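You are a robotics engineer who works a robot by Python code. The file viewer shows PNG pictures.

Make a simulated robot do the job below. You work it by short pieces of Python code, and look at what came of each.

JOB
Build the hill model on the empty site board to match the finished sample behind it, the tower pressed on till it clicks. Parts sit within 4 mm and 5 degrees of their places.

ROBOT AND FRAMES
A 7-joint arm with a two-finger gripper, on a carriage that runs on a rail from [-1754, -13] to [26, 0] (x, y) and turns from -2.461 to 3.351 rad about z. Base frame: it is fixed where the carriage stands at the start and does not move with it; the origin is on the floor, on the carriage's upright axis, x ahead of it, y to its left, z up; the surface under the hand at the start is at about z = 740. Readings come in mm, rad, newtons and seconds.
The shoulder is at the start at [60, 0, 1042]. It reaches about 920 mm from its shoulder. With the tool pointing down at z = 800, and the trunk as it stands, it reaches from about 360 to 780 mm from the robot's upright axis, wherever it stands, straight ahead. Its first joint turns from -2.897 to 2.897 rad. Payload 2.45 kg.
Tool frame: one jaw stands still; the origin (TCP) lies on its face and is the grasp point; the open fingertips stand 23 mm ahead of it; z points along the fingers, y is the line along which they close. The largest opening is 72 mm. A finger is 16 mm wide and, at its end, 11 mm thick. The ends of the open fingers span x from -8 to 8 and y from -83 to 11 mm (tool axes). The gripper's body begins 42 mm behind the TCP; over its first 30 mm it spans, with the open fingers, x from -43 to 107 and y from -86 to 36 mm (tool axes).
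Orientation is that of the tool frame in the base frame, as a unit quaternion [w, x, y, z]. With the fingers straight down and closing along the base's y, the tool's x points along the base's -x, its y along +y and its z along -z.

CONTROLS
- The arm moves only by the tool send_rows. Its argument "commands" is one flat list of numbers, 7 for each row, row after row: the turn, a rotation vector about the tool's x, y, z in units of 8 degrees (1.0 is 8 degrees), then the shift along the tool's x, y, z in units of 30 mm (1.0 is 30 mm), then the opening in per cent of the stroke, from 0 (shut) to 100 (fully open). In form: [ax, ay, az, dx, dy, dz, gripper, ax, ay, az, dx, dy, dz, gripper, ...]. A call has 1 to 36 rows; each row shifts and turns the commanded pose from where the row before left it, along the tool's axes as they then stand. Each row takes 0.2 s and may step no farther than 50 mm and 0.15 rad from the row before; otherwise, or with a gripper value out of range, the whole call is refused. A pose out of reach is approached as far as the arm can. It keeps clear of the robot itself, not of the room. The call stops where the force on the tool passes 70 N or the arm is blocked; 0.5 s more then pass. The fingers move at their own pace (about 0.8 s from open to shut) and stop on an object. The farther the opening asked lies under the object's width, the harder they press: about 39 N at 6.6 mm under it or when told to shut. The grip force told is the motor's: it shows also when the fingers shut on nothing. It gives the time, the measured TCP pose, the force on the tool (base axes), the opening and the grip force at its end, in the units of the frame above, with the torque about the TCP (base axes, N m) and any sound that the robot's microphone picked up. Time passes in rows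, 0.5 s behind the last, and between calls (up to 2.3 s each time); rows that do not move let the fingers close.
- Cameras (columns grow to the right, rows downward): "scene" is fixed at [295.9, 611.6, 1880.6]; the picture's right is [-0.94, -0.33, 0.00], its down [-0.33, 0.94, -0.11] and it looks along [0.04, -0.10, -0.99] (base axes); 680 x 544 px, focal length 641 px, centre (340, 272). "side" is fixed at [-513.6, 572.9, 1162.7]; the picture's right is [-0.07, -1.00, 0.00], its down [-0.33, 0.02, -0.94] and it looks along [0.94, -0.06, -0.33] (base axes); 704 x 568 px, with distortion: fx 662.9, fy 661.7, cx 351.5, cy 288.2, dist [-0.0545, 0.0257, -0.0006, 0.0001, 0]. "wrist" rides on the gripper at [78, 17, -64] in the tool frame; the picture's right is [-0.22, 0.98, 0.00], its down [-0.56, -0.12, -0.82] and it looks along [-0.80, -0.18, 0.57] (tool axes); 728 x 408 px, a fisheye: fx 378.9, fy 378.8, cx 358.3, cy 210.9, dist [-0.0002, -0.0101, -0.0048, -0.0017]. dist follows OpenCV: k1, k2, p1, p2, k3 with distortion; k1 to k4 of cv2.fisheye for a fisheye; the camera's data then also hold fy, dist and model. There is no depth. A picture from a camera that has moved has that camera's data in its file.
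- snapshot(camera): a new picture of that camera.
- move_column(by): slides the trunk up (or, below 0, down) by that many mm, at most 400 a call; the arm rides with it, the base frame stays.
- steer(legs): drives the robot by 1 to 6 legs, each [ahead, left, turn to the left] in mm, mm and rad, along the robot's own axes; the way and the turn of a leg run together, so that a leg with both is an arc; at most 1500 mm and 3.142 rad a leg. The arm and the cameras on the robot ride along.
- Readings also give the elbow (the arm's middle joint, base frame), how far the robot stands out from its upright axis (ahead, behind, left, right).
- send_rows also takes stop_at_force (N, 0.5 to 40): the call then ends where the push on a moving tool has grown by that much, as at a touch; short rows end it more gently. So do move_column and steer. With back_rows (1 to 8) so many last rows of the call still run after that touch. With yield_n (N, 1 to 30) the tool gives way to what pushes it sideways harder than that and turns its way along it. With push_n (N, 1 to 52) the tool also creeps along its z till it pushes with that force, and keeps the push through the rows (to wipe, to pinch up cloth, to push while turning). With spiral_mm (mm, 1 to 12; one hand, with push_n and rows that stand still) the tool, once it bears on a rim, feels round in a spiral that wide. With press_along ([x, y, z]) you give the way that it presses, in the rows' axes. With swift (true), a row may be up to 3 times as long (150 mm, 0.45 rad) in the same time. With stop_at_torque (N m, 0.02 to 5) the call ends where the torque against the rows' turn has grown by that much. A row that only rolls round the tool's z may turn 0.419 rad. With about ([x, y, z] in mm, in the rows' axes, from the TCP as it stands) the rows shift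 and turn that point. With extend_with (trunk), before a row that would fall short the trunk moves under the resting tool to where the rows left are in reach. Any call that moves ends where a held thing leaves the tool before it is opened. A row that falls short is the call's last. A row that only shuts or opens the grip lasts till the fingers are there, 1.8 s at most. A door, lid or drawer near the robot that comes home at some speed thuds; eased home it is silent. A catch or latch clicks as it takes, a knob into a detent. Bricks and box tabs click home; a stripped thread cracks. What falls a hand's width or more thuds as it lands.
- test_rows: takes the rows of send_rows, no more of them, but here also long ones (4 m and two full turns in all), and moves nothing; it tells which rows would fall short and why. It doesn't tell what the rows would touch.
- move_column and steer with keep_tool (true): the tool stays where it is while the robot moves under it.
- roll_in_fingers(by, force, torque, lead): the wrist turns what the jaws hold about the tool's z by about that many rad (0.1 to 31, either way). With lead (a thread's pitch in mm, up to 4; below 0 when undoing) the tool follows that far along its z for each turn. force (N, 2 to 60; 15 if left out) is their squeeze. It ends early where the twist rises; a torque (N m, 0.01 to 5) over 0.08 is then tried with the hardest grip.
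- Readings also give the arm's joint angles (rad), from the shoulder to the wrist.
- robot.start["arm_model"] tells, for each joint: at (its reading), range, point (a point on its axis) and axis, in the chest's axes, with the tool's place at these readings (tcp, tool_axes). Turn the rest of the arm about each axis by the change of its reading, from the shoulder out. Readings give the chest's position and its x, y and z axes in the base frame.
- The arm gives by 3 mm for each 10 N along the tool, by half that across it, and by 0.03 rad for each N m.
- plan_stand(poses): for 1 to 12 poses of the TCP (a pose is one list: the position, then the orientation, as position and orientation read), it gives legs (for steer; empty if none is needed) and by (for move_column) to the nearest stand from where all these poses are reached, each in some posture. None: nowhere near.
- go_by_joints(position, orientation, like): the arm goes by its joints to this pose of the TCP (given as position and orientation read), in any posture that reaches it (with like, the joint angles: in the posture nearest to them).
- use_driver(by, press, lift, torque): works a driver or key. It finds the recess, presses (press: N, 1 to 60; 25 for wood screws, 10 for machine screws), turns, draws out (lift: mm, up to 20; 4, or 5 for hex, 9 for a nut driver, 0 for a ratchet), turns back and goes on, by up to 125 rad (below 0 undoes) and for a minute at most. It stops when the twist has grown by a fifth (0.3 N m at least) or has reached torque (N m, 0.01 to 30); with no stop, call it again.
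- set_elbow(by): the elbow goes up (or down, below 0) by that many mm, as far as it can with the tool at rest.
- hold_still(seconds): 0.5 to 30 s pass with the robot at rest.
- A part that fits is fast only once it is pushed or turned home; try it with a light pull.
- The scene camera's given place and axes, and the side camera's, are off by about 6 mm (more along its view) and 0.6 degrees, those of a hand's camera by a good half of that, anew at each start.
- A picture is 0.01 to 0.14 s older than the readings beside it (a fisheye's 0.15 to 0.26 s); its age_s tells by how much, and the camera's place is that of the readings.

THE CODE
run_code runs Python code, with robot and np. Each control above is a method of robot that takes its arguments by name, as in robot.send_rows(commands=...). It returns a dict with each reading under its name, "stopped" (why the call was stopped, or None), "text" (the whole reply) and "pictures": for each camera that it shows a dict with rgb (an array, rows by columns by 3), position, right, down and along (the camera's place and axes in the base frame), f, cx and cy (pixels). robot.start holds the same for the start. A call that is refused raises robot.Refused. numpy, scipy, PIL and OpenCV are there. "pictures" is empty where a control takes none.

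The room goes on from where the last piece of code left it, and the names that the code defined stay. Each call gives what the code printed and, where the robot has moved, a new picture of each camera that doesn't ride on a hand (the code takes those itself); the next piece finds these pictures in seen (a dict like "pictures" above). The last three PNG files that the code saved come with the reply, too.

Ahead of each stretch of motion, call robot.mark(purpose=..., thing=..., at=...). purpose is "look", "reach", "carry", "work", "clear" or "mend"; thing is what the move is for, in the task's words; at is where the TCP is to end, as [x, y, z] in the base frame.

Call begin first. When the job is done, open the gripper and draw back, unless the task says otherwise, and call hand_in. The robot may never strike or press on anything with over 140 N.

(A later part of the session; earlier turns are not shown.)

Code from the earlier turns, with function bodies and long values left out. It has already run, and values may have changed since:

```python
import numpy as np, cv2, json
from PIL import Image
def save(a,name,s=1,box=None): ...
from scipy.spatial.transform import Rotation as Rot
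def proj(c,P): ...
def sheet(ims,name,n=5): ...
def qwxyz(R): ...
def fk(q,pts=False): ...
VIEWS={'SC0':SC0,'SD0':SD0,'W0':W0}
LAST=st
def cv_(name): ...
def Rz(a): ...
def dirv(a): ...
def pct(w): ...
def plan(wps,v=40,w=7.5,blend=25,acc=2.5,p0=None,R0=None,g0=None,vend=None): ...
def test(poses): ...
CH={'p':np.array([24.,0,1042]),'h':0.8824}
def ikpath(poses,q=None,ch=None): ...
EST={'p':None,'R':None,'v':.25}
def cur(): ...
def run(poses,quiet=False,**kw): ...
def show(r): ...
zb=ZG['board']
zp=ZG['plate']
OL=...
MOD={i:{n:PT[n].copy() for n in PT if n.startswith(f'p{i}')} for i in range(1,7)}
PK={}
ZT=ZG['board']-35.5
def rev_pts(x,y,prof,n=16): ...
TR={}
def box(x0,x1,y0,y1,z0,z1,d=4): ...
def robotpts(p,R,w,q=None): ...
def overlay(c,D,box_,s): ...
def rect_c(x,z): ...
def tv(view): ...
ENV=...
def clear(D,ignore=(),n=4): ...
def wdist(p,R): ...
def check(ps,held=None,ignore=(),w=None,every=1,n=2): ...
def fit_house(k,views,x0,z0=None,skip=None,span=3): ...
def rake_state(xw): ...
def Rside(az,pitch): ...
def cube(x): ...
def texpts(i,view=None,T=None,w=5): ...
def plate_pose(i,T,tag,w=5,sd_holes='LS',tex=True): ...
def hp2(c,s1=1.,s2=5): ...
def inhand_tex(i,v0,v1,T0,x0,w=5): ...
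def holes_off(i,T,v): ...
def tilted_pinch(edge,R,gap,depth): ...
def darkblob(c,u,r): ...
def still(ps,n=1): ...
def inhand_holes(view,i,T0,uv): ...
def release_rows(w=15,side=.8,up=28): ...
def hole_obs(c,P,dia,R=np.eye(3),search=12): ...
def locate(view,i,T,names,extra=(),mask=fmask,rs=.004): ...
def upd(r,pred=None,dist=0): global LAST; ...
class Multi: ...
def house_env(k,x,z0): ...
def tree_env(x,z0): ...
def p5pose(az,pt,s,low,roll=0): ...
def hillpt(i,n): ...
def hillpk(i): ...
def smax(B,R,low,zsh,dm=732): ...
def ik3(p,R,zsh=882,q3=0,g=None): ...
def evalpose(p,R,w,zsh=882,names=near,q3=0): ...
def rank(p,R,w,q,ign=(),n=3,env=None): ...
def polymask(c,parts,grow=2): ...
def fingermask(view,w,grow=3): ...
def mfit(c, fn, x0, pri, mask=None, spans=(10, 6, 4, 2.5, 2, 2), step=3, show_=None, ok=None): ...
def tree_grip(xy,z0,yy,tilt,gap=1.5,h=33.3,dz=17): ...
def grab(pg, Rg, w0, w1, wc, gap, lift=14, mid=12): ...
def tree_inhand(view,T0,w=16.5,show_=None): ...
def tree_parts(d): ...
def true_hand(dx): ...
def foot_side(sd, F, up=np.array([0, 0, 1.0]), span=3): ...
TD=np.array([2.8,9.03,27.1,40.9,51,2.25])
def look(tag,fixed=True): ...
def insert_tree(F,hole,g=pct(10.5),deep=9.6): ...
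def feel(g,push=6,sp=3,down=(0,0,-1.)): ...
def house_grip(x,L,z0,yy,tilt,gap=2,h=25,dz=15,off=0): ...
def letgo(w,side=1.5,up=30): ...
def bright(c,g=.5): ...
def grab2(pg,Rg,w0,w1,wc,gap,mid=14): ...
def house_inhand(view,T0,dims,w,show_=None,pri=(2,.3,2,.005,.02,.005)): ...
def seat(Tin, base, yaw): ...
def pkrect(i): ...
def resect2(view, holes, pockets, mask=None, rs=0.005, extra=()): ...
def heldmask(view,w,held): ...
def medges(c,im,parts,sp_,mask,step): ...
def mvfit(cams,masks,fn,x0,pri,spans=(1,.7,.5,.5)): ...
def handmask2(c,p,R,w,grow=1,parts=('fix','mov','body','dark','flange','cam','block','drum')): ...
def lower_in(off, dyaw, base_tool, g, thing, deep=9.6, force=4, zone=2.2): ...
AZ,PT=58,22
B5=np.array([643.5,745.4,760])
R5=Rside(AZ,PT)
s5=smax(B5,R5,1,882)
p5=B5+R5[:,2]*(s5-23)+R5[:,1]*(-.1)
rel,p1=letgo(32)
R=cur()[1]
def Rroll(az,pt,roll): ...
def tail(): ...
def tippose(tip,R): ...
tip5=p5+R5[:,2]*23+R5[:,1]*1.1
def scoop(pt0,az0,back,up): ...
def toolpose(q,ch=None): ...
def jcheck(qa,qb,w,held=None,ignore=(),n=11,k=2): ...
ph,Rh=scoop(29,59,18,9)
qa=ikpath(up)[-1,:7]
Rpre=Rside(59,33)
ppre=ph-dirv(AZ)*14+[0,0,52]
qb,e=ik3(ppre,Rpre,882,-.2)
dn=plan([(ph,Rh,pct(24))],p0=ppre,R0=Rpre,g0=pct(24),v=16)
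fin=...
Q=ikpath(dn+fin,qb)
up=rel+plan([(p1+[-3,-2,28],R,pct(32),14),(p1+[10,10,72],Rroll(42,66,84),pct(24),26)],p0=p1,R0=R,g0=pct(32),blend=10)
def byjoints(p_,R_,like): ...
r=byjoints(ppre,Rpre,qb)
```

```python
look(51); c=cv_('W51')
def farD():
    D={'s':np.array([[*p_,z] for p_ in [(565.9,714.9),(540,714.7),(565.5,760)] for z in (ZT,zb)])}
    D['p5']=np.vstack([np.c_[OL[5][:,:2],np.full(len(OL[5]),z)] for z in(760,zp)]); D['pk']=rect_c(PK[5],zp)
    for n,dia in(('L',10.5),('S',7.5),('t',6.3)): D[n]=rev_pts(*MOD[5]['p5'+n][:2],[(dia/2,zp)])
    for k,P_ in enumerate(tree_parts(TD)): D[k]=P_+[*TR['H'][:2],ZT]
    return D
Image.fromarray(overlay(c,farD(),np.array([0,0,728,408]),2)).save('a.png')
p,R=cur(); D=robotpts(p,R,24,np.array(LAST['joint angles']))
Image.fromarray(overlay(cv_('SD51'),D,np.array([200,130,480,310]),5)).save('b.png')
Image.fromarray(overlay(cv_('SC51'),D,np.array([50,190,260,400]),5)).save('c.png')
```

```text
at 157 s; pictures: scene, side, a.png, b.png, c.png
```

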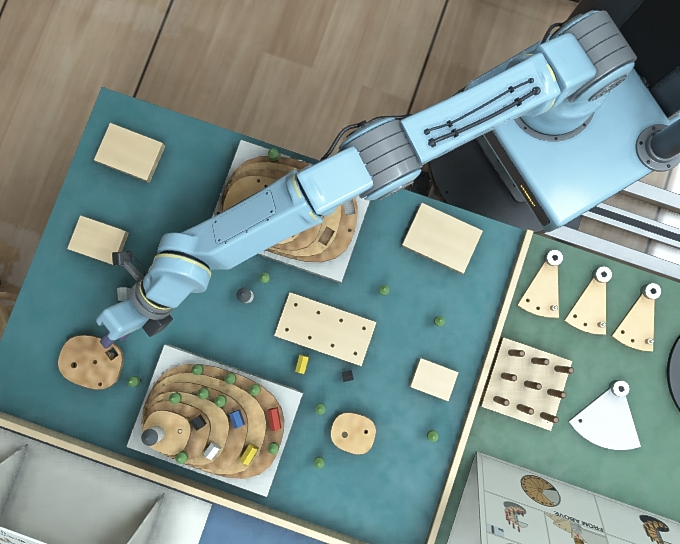

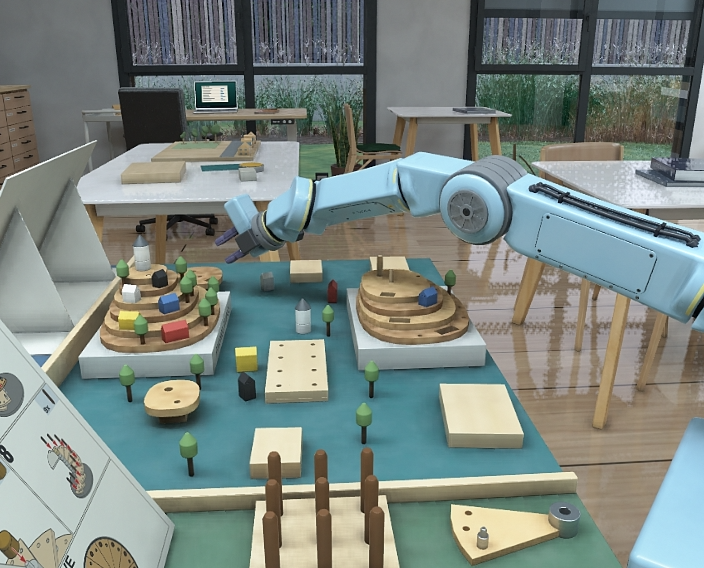

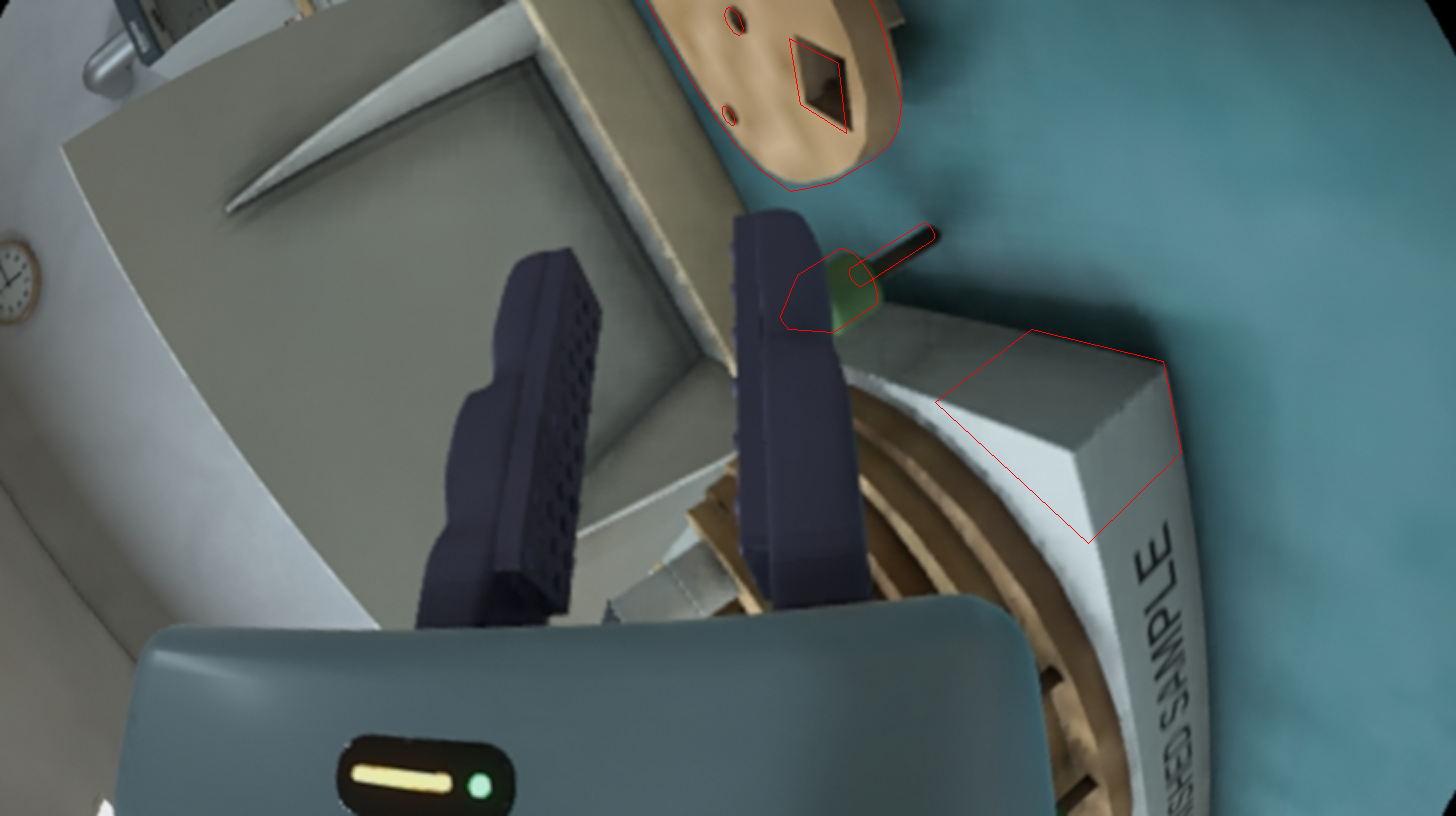

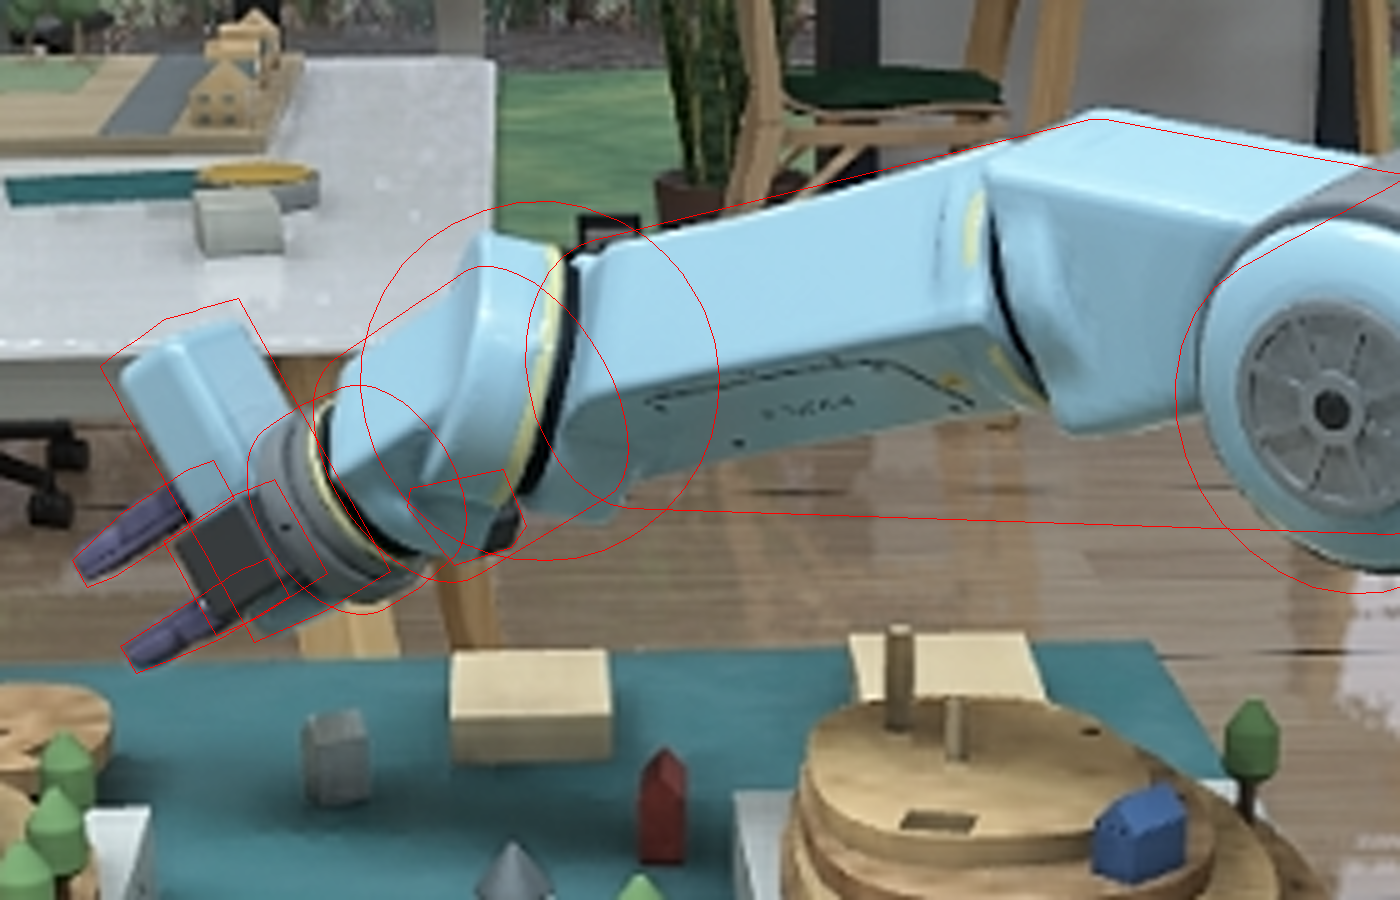

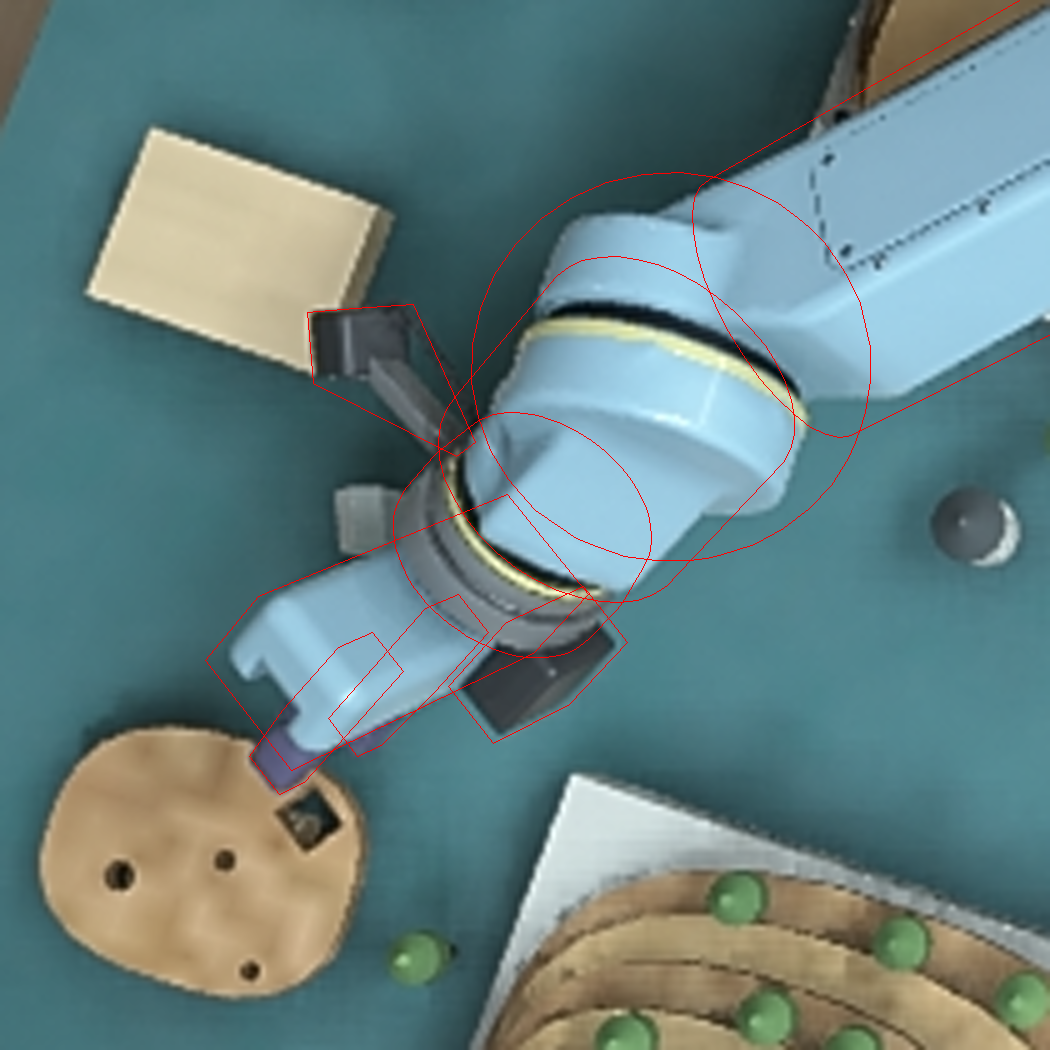

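```python
dn=plan([(ph+[0,0,14]-dirv(AZ)*2,Rside(59,30),pct(24),18),(ph,Rh,pct(24),9)],blend=8); check(dn,n=3); robot.mark(purpose='reach',thing='plate 5',at=ph.tolist())
r=run(dn); look(52); c=cv_('W52')
Image.fromarray(overlay(c,farD(),np.array([200,0,620,300]),3.4)).save('a.png')
p,R=cur(); D=robotpts(p,R,24,np.array(LAST['joint angles']))
save(VIEWS['SD52']['rgb'],'b.png',5,(200,170,480,330))
Image.fromarray(overlay(cv_('SC52'),{k:D[k] for k in('dark','mov','cam')},np.array([70,230,210,400]),6)).save('c.png')
```

```text
0 [622. 710. 823.] d 719 [ 0.01  1.24 -0.14  0.63  0.66  0.41 -2.4   0.  ] [(41.3, 'fix', 'p5')]
1 [624. 713. 813.] d 720 [ 0.01  1.27 -0.12  0.61  0.67  0.38 -2.42  0.  ] [(31.3, 'fix', 'p5'), (44.3, 'fix', 'b5')]
2 [626. 717. 798.] d 722 [ 0.02  1.3  -0.09  0.58  0.69  0.35 -2.44  0.  ] [(19.3, 'fix', 'p5'), (32.3, 'fix', 'b5'), (34.6, 'cam', 'white')]
3 [627. 719. 789.] d 723 [ 0.03  1.33 -0.07  0.56  0.7   0.33 -2.45  0.  ] [(12.3, 'fix', 'p5'), (25.8, 'fix', 'b5'), (26.4, 'cam', 'white')]
4 [628. 720. 781.] d 724 [ 0.04  1.34 -0.04  0.55  0.71  0.31 -2.48  0.  ] [(8.5, 'fix', 'p5'), (19.8, 'fix', 'table'), (20.0, 'dark', 'sample')]
5 [628. 720. 777.] d 724 [ 0.04  1.35 -0.03  0.55  0.71  0.3  -2.49  0.  ] [(7.9, 'fix', 'p5'), (15.9, 'fix', 'table'), (16.6, 'mov', 'p5')]
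t 158.2 p [627.3 721.  776.7] z_ax [0.454, 0.744, -0.49] y_yaw -121.24 F [-0.2, 0.6, 0.2] T [-0.02, 0.03, 0.0] w 24.2 g 0.1 stop None
   q [0.038, 1.356, -0.033, 0.539, 0.691, 0.298, -2.459] chest z 882.8 {}
   rows 6 err [-0.89  0.75 -0.05] [-0.33  0.12 -0.37]
at 159 s; pictures: scene, side, a.png, b.png, c.png
```

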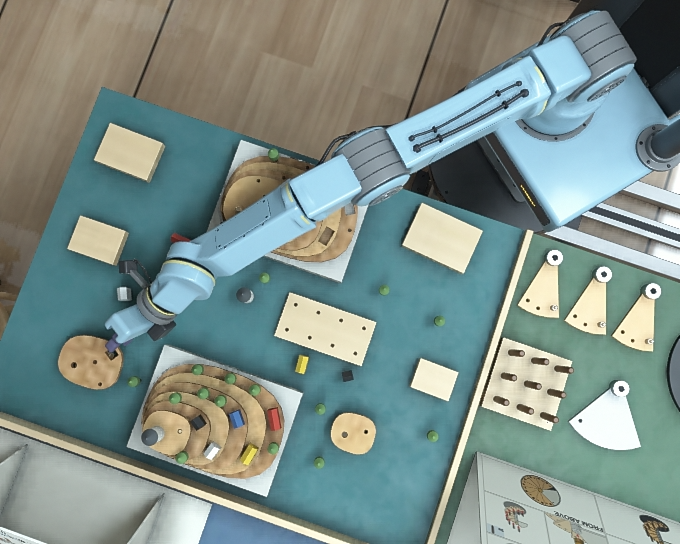

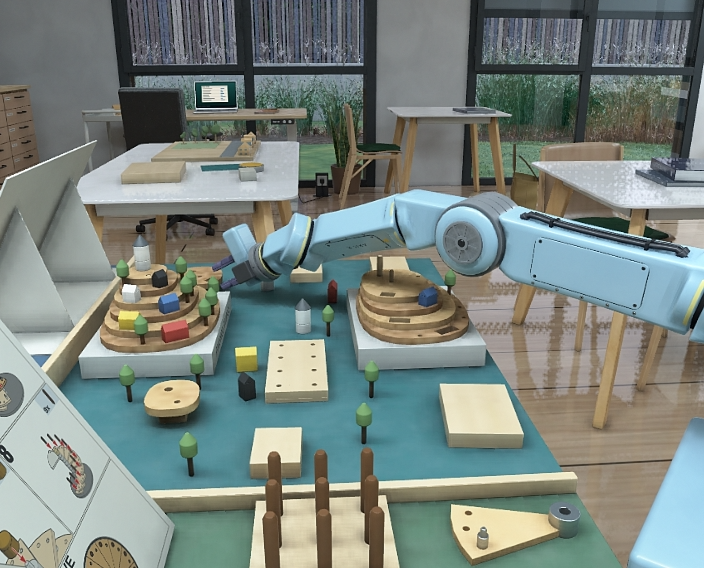

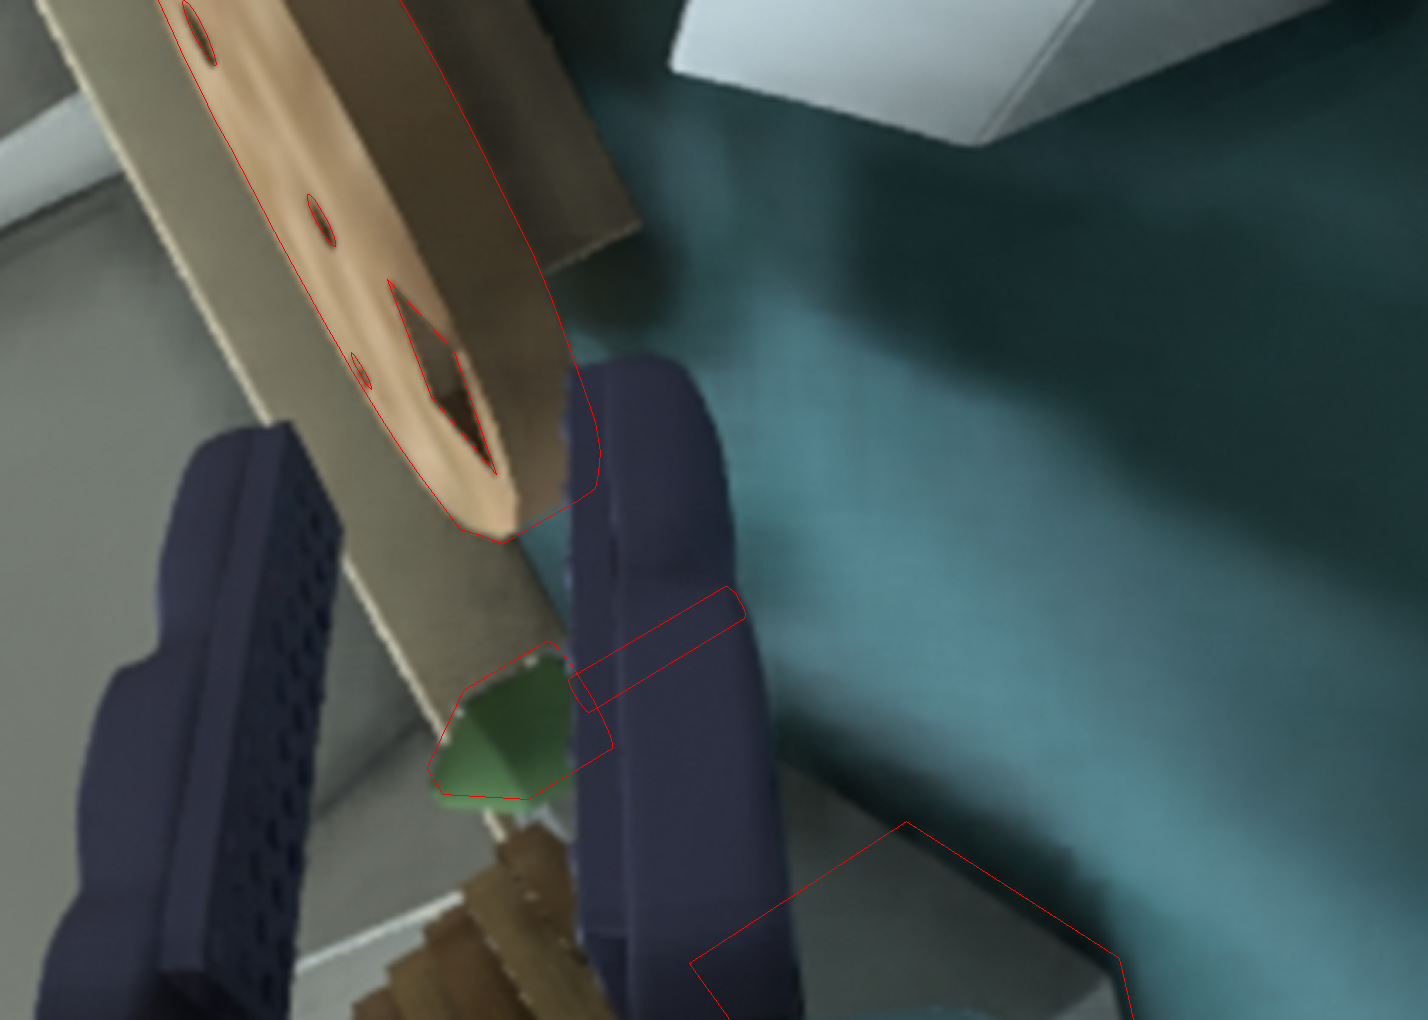

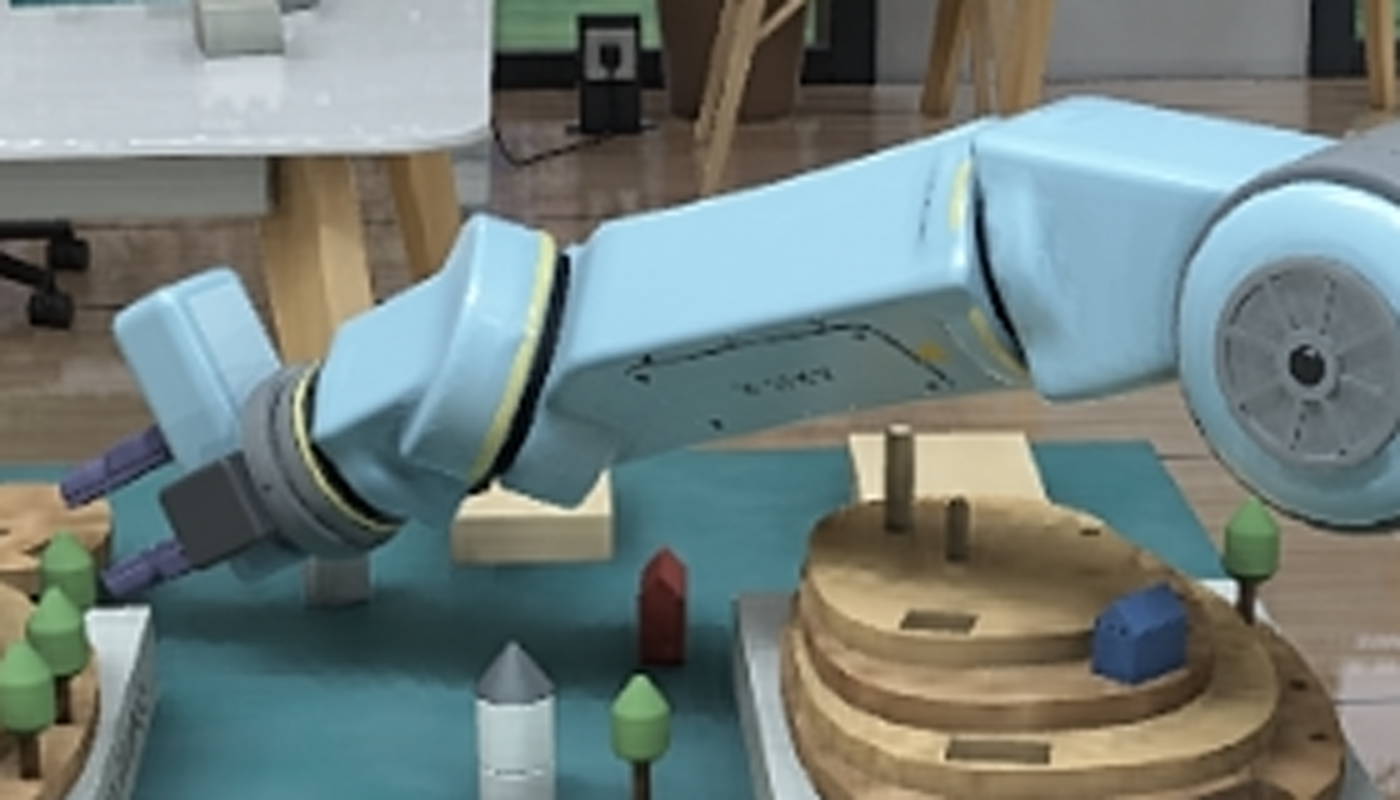

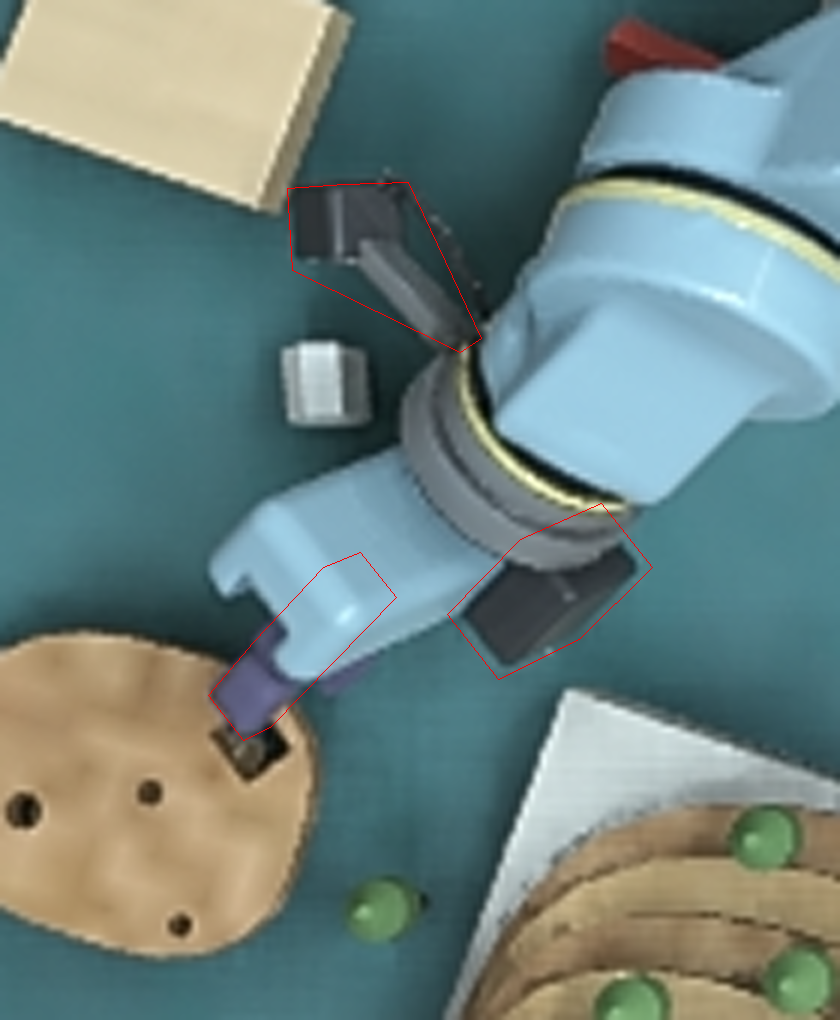

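```python
Rm=Rside(58.4,25.5)
fin=plan([(tippose(tip5-dirv(AZ)*13.5+[0,0,.3],Rm),Rm,pct(23)),(p5+[0,0,-2],R5,pct(20))],v=4.5,w=1.6,blend=3)
for (p_,R_,g_),q in zip(fin,ikpath(fin)): print(p_.round(1),'%.1f'%wdist(p_,R_),q.round(2)[2:],rank(p_,R_,g_*.72,q[:7],n=4))
t=test(fin); print(t)
if t.startswith('every'):
    robot.mark(purpose='reach',thing='plate 5',at=p5.tolist()); r=run(fin,stop_at_force=4); look(53); c=cv_('W53')
    Image.fromarray(overlay(c,farD(),np.array([260,30,480,220]),5)).save('a.png'); save(VIEWS['SD53']['rgb'],'b.png',5,(200,170,480,330))
```

```text
[628.1 720.9 775.6] 724.1 [-0.01  0.55  0.7   0.28 -2.48  0.  ] [(7.4, 'fix', 'p5'), (14.9, 'fix', 'table'), (15.5, 'mov', 'p5'), (16.0, 'dark', 'sample')]
[628.6 721.6 773.2] 723.8 [ 0.03  0.55  0.71  0.25 -2.51  0.  ] [(6.3, 'fix', 'p5'), (12.7, 'fix', 'table'), (13.4, 'mov', 'p5'), (14.0, 'dark', 'sample')]
[629.4 722.7 769.7] 723.4 [ 0.09  0.56  0.72  0.21 -2.55  0.  ] [(4.7, 'fix', 'p5'), (9.5, 'fix', 'table'), (10.2, 'mov', 'p5'), (11.1, 'dark', 'sample')]
[630.6 724.5 766.8] 724.1 [ 0.14  0.55  0.73  0.18 -2.59  0.  ] [(3.8, 'fix', 'p5'), (7.0, 'fix', 'table'), (7.6, 'mov', 'p5'), (8.0, 'dark', 'sample')]
[632.5 727.6 765.5] 726.4 [ 0.15  0.51  0.73  0.17 -2.6   0.  ] [(3.1, 'fix', 'p5'), (5.2, 'dark', 'sample'), (6.0, 'fix', 'table'), (6.1, 'mov', 'p5')]
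[634.4 730.8 764.5] 729.0 [ 0.14  0.45  0.73  0.18 -2.59  0.  ] [(2.1, 'fix', 'p5'), (4.7, 'mov', 'p5'), (5.0, 'dark', 'sample'), (5.3, 'fix', 'table')]
[635.9 733.3 763.7] 731.0 [ 0.12  0.4   0.73  0.2  -2.57  0.  ] [(1.7, 'fix', 'p5'), (3.7, 'mov', 'p5'), (4.7, 'fix', 'table'), (4.9, 'dark', 'sample')]
[636.7 734.6 763.3] 732.1 [ 0.09  0.37  0.73  0.21 -2.55  0.  ] [(1.3, 'fix', 'p5'), (3.2, 'mov', 'p5'), (4.3, 'fore', 'h4'), (4.4, 'fix', 'table')]
every row is in reach
t 161.1 p [636.4 733.  763.4] z_ax [0.488, 0.79, -0.371] y_yaw -122.41 F [-0.5, 0.2, -1.1] T [-0.01, -0.01, -0.03] w 20.6 g 0.0 stop None
   q [0.061, 1.48, 0.12, 0.367, 0.721, 0.208, -2.566] chest z 882.8 {}
   rows 8 err [-0.33 -1.56  0.13] [0.33 0.08 0.2 ]
at 162 s; pictures: scene, side, a.png, b.png
```

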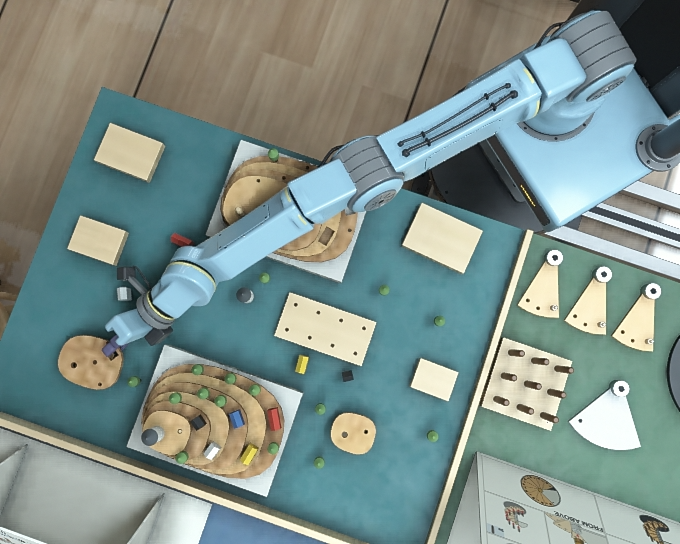

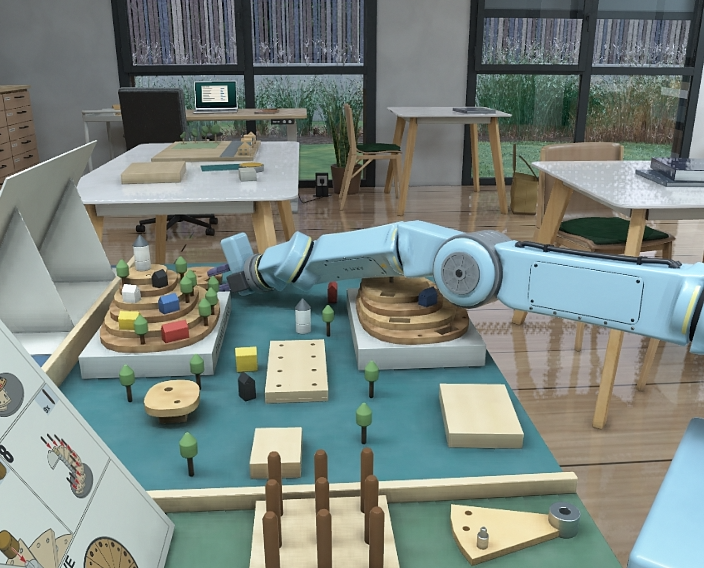

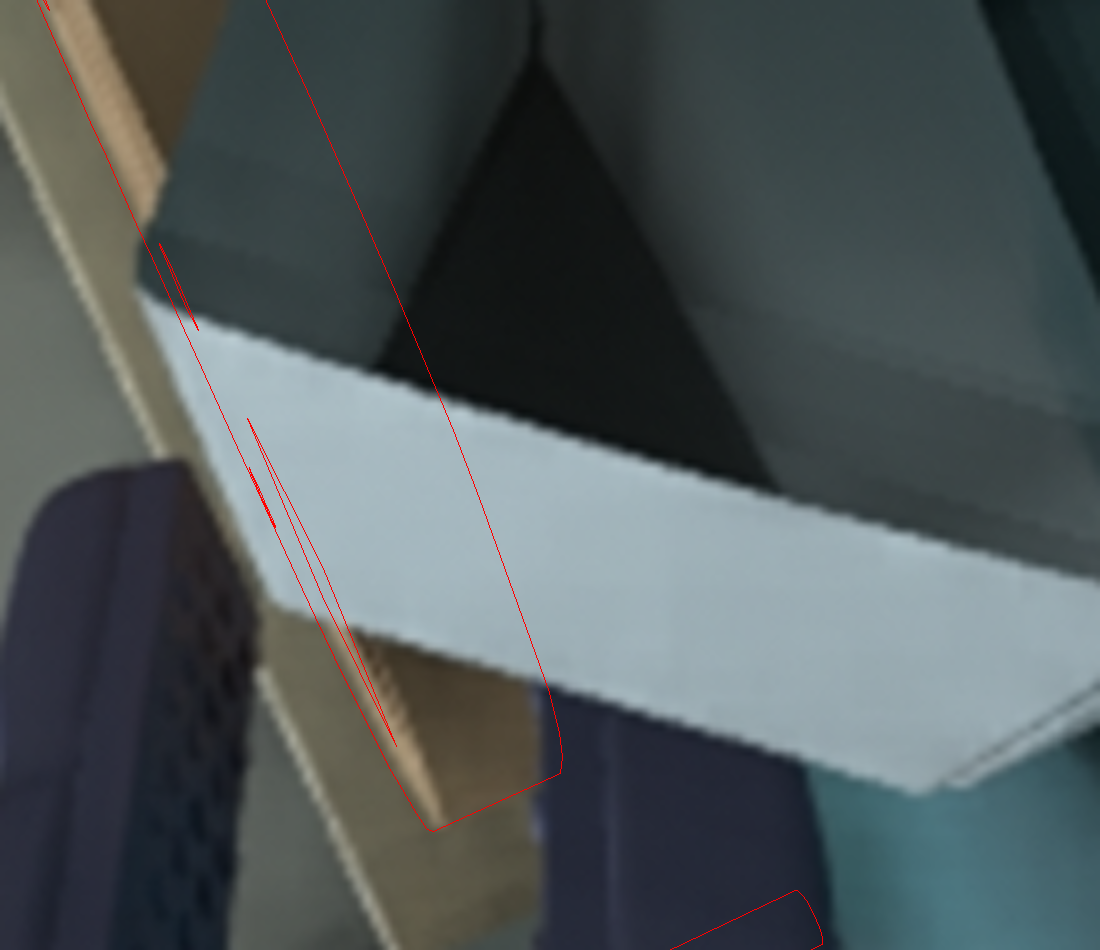

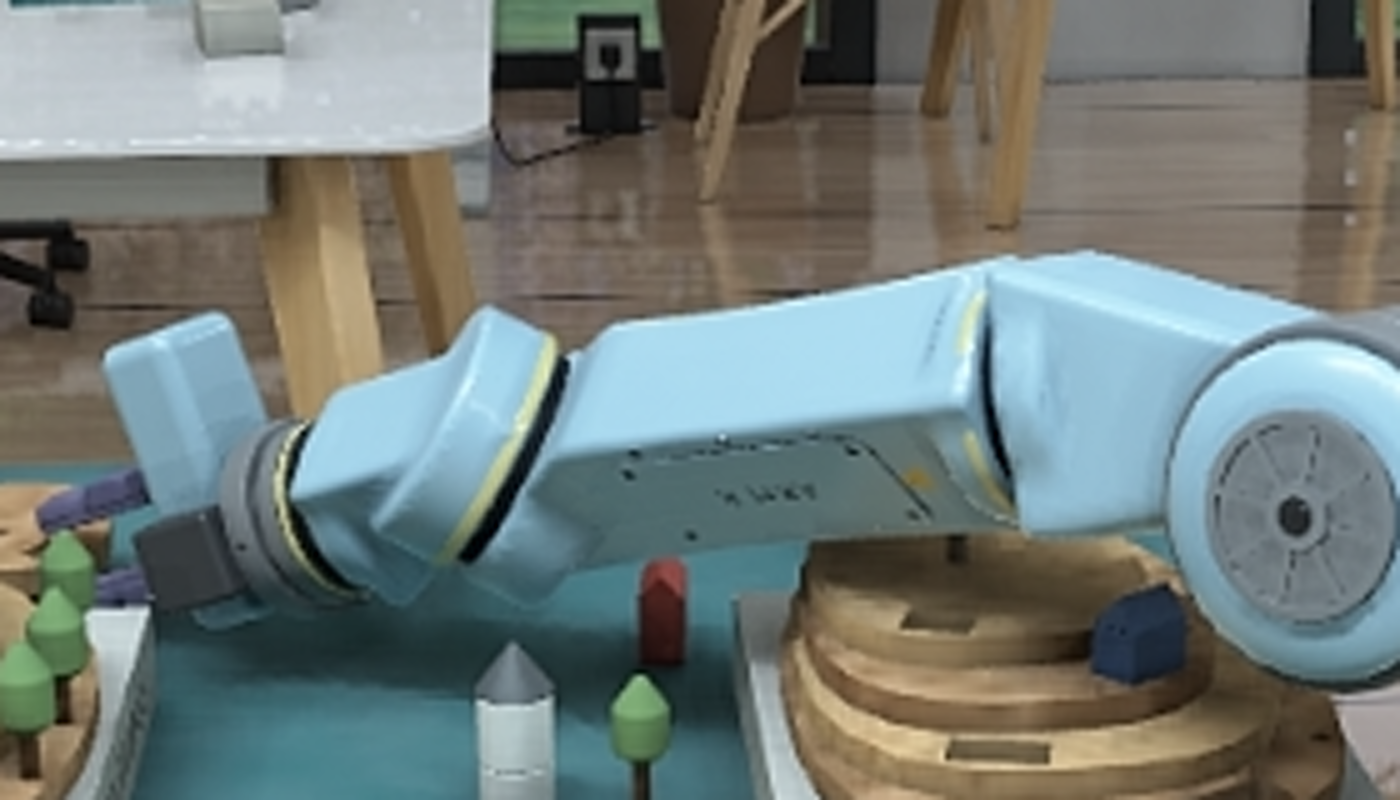

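```python
p,R=cur(); g=pct(2); b=-dirv(AZ)
ps=[(p+[0,0,1.2],R,pct(16)),(p+[0,0,2.4],R,g),(p+[0,0,3.5],R,g)]
robot.mark(purpose='reach',thing='plate 5',at=ps[-1][0].tolist()); r=run(ps)
assert 8<r['width']<17
ps=plan([(p+[0,0,30]+b*1,R,g,9),(p+[0,0,66]+b*8,R,g,14)],blend=10)
robot.mark(purpose='carry',thing='plate 5',at=ps[-1][0].tolist()); r=run(ps); look(54)
save(VIEWS['W54']['rgb'],'a.png',2); save(VIEWS['SC54']['rgb'],'b.png',6,(40,260,200,410)); save(VIEWS['SD54']['rgb'],'c.png',7,(150,180,330,320))
```

```text
t 162.3 p [637.5 734.8 769.8] z_ax [0.491, 0.792, -0.364] y_yaw -121.40 F [0.8, 1.1, 3.7] T [0.24, -0.27, 0.01] w 12.0 g 35.6 stop None
   q [0.059, 1.48, 0.119, 0.356, 0.719, 0.206, -2.564] chest z 882.9 {}
   rows 3 err [0.86 0.68 2.99] [ 0.41 -0.49  0.21]
t 164.4 p [633.4 724.9 829.3] z_ax [0.487, 0.791, -0.37] y_yaw -122.17 F [-0.5, -0.4, 0.3] T [0.0, -0.01, 0.0] w 9.2 g 25.5 stop None
   q [0.091, 1.299, 0.18, 0.579, 0.709, 0.164, -2.58] chest z 882.8 {}
   rows 8 err [ 1.   -2.43 -0.01] [ 0.22 -0.    0.23]
at 165 s; pictures: scene, side, a.png, b.png, c.png
```

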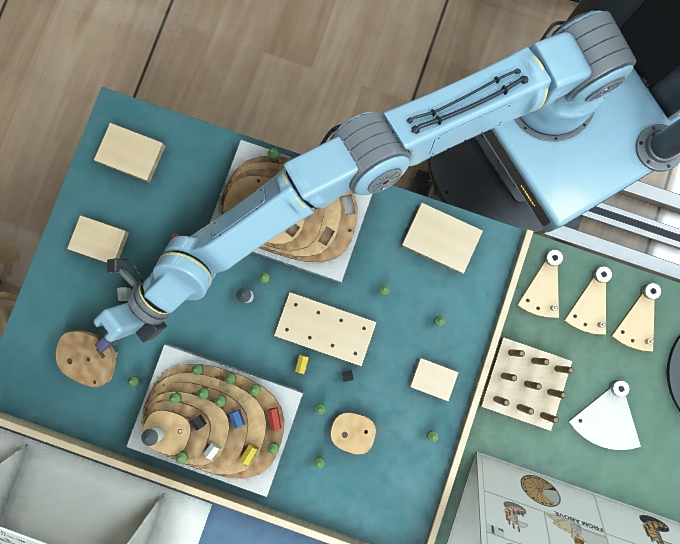

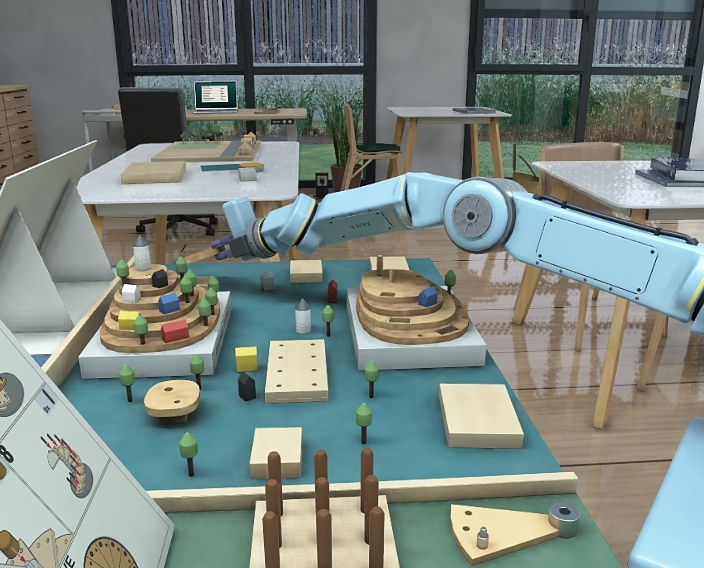

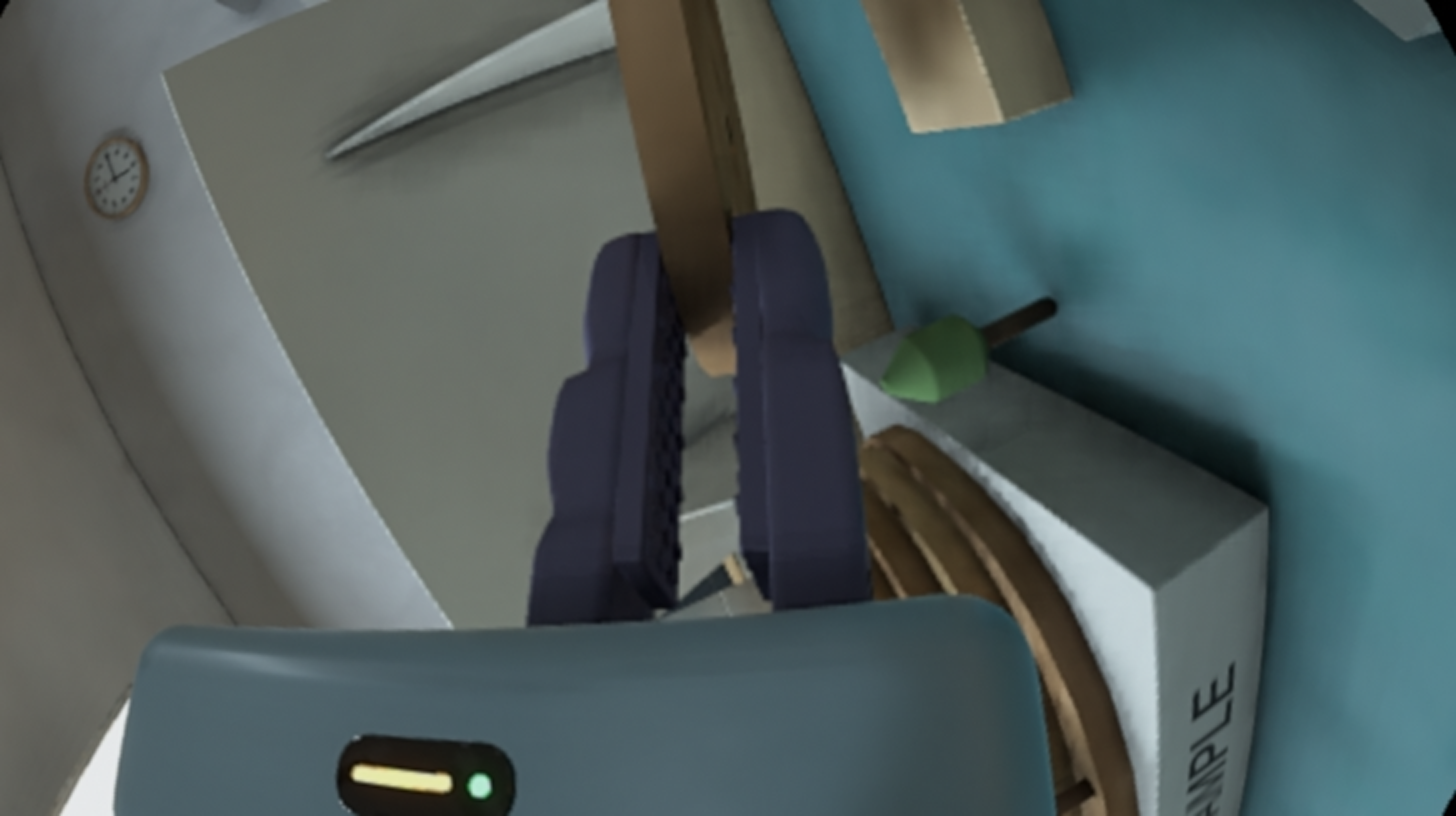

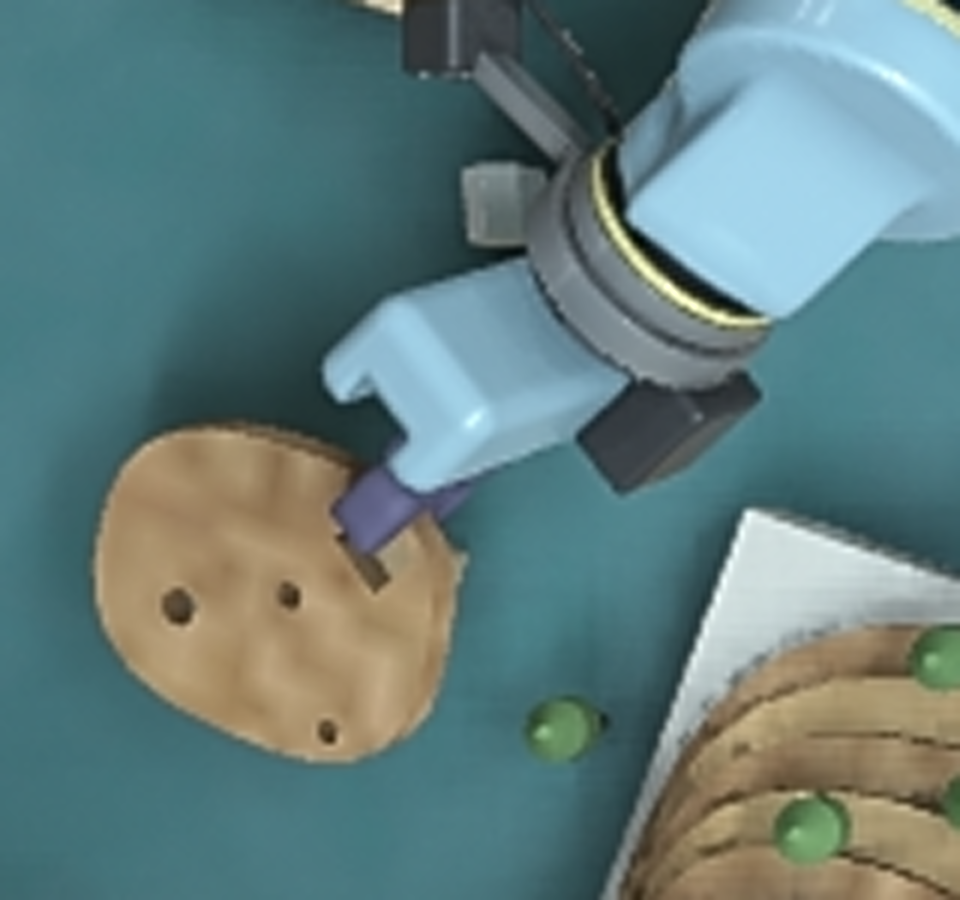

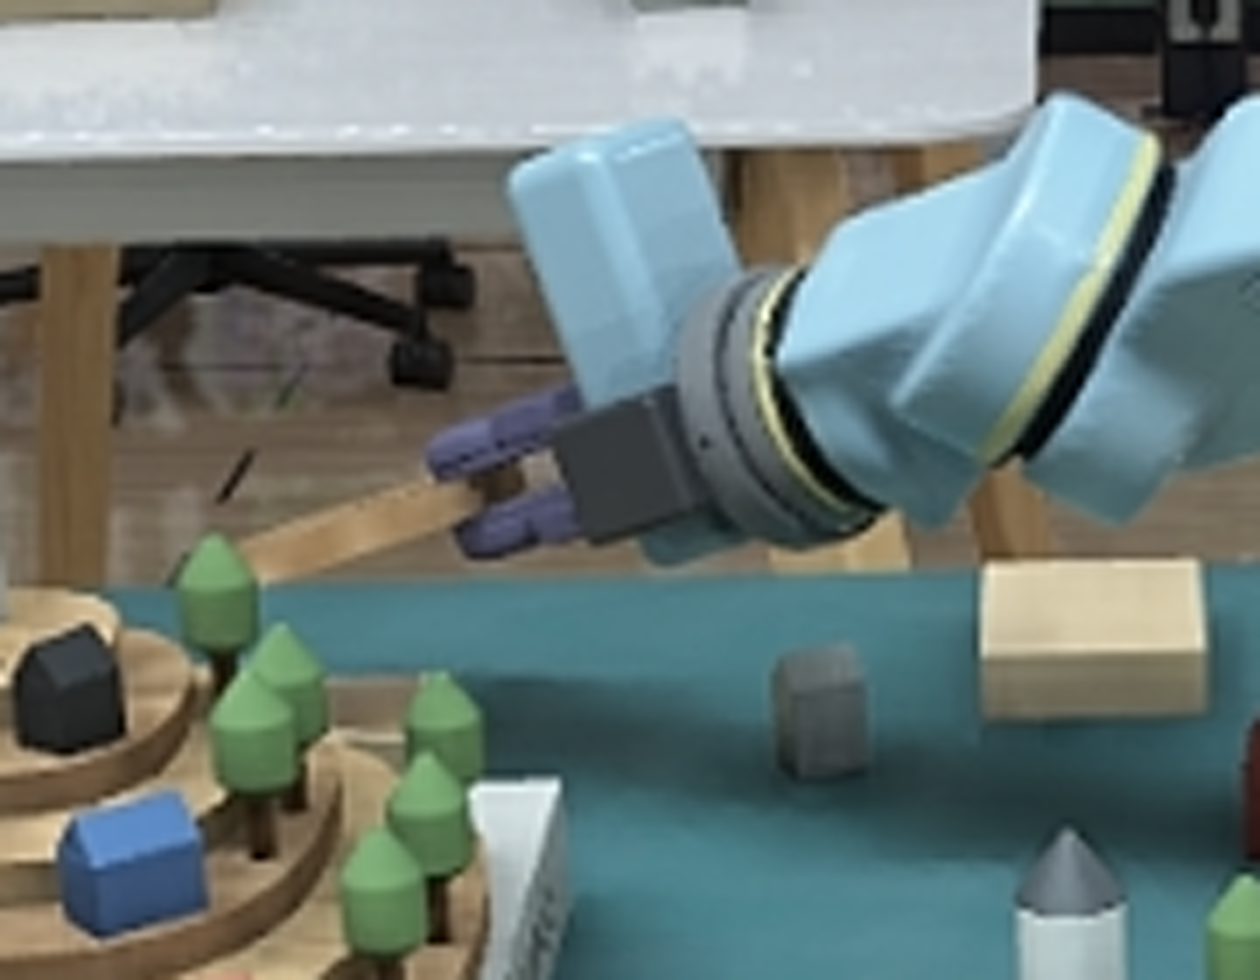

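```python
ENV.pop('p5')
SL5=np.vstack([np.c_[OL[5][:,:2],np.full(len(OL[5]),z)] for z in(zp-10,zp)])
Rf=Rside(AZ,0); pf=np.array([*B5[:2],zp-10])+Rf[:,2]*(s5-23)-Rf[:,1]*1.1; T5h=(Rf.T,-Rf.T@pf)
def holefit(c,T,i,names):
    P_=np.array([T[0]@MOD[i][f'p{i}'+n]+T[1] for n in names]); return P_,np.array([hole_obs(c,p_,{'L':10.5,'S':7.5}.get(n,6.3),T[0],search=3) for p_,n in zip(P_,names)])
p,R=cur(); Tw=(R@T5h[0],R@T5h[1]+p); sc=cv_('SC54'); P_,U_=holefit(sc,Tw,5,'LSt'); print(U_-proj(sc,P_))
def p5_tilt(view,T0,show_=None):
    c=bright(tv(view),.7); m=np.array([0,-4,19.]); fm=polymask(c,[box(-8,8,0,14,-42,23,8),box(-8,8,-23,-8.5,-42,23,8)],3)
    def TT(x): Q=Rot.from_rotvec(x[3:]).as_matrix(); return Q@T0[0],Q@(T0[1]-m)+m+x[:3]
    x=mfit(c,lambda x:[SL5@TT(x)[0].T+TT(x)[1]],np.zeros(6),np.array([.5,.5,.7,.03,.005,.02]),fm,spans=(10,6,3,2,2),show_=show_); print('   deg',np.degrees(x[3:])); return TT(x)
T5h2=p5_tilt('W54',T5h,'a.png')
Tw=(R@T5h2[0],R@T5h2[1]+p); print(U_-proj(sc,np.array([Tw[0]@MOD[5]['p5'+n]+Tw[1] for n in 'LSt'])))
sheet([overlay(cv_('SD54'),{'s':SL5@Tw[0].T+Tw[1]},np.array([165,220,245,300]),8),overlay(sc,{'s':SL5@Tw[0].T+Tw[1]},np.array([48,318,128,398]),8)],'b.png',2)
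```

```text
[[-1.01 -0.44]
 [-0.27 -0.29]
 [-1.17  0.12]]
  fit [-0.08 -0.53 -0.45  0.03 -0.    0.  ] n 67 med res 0.08 px
   deg [ 1.8  -0.    0.11]
[[-0.14 -0.68]
 [ 0.19 -0.39]
 [-0.51 -0.11]]
at 165 s; pictures: a.png, b.png
```

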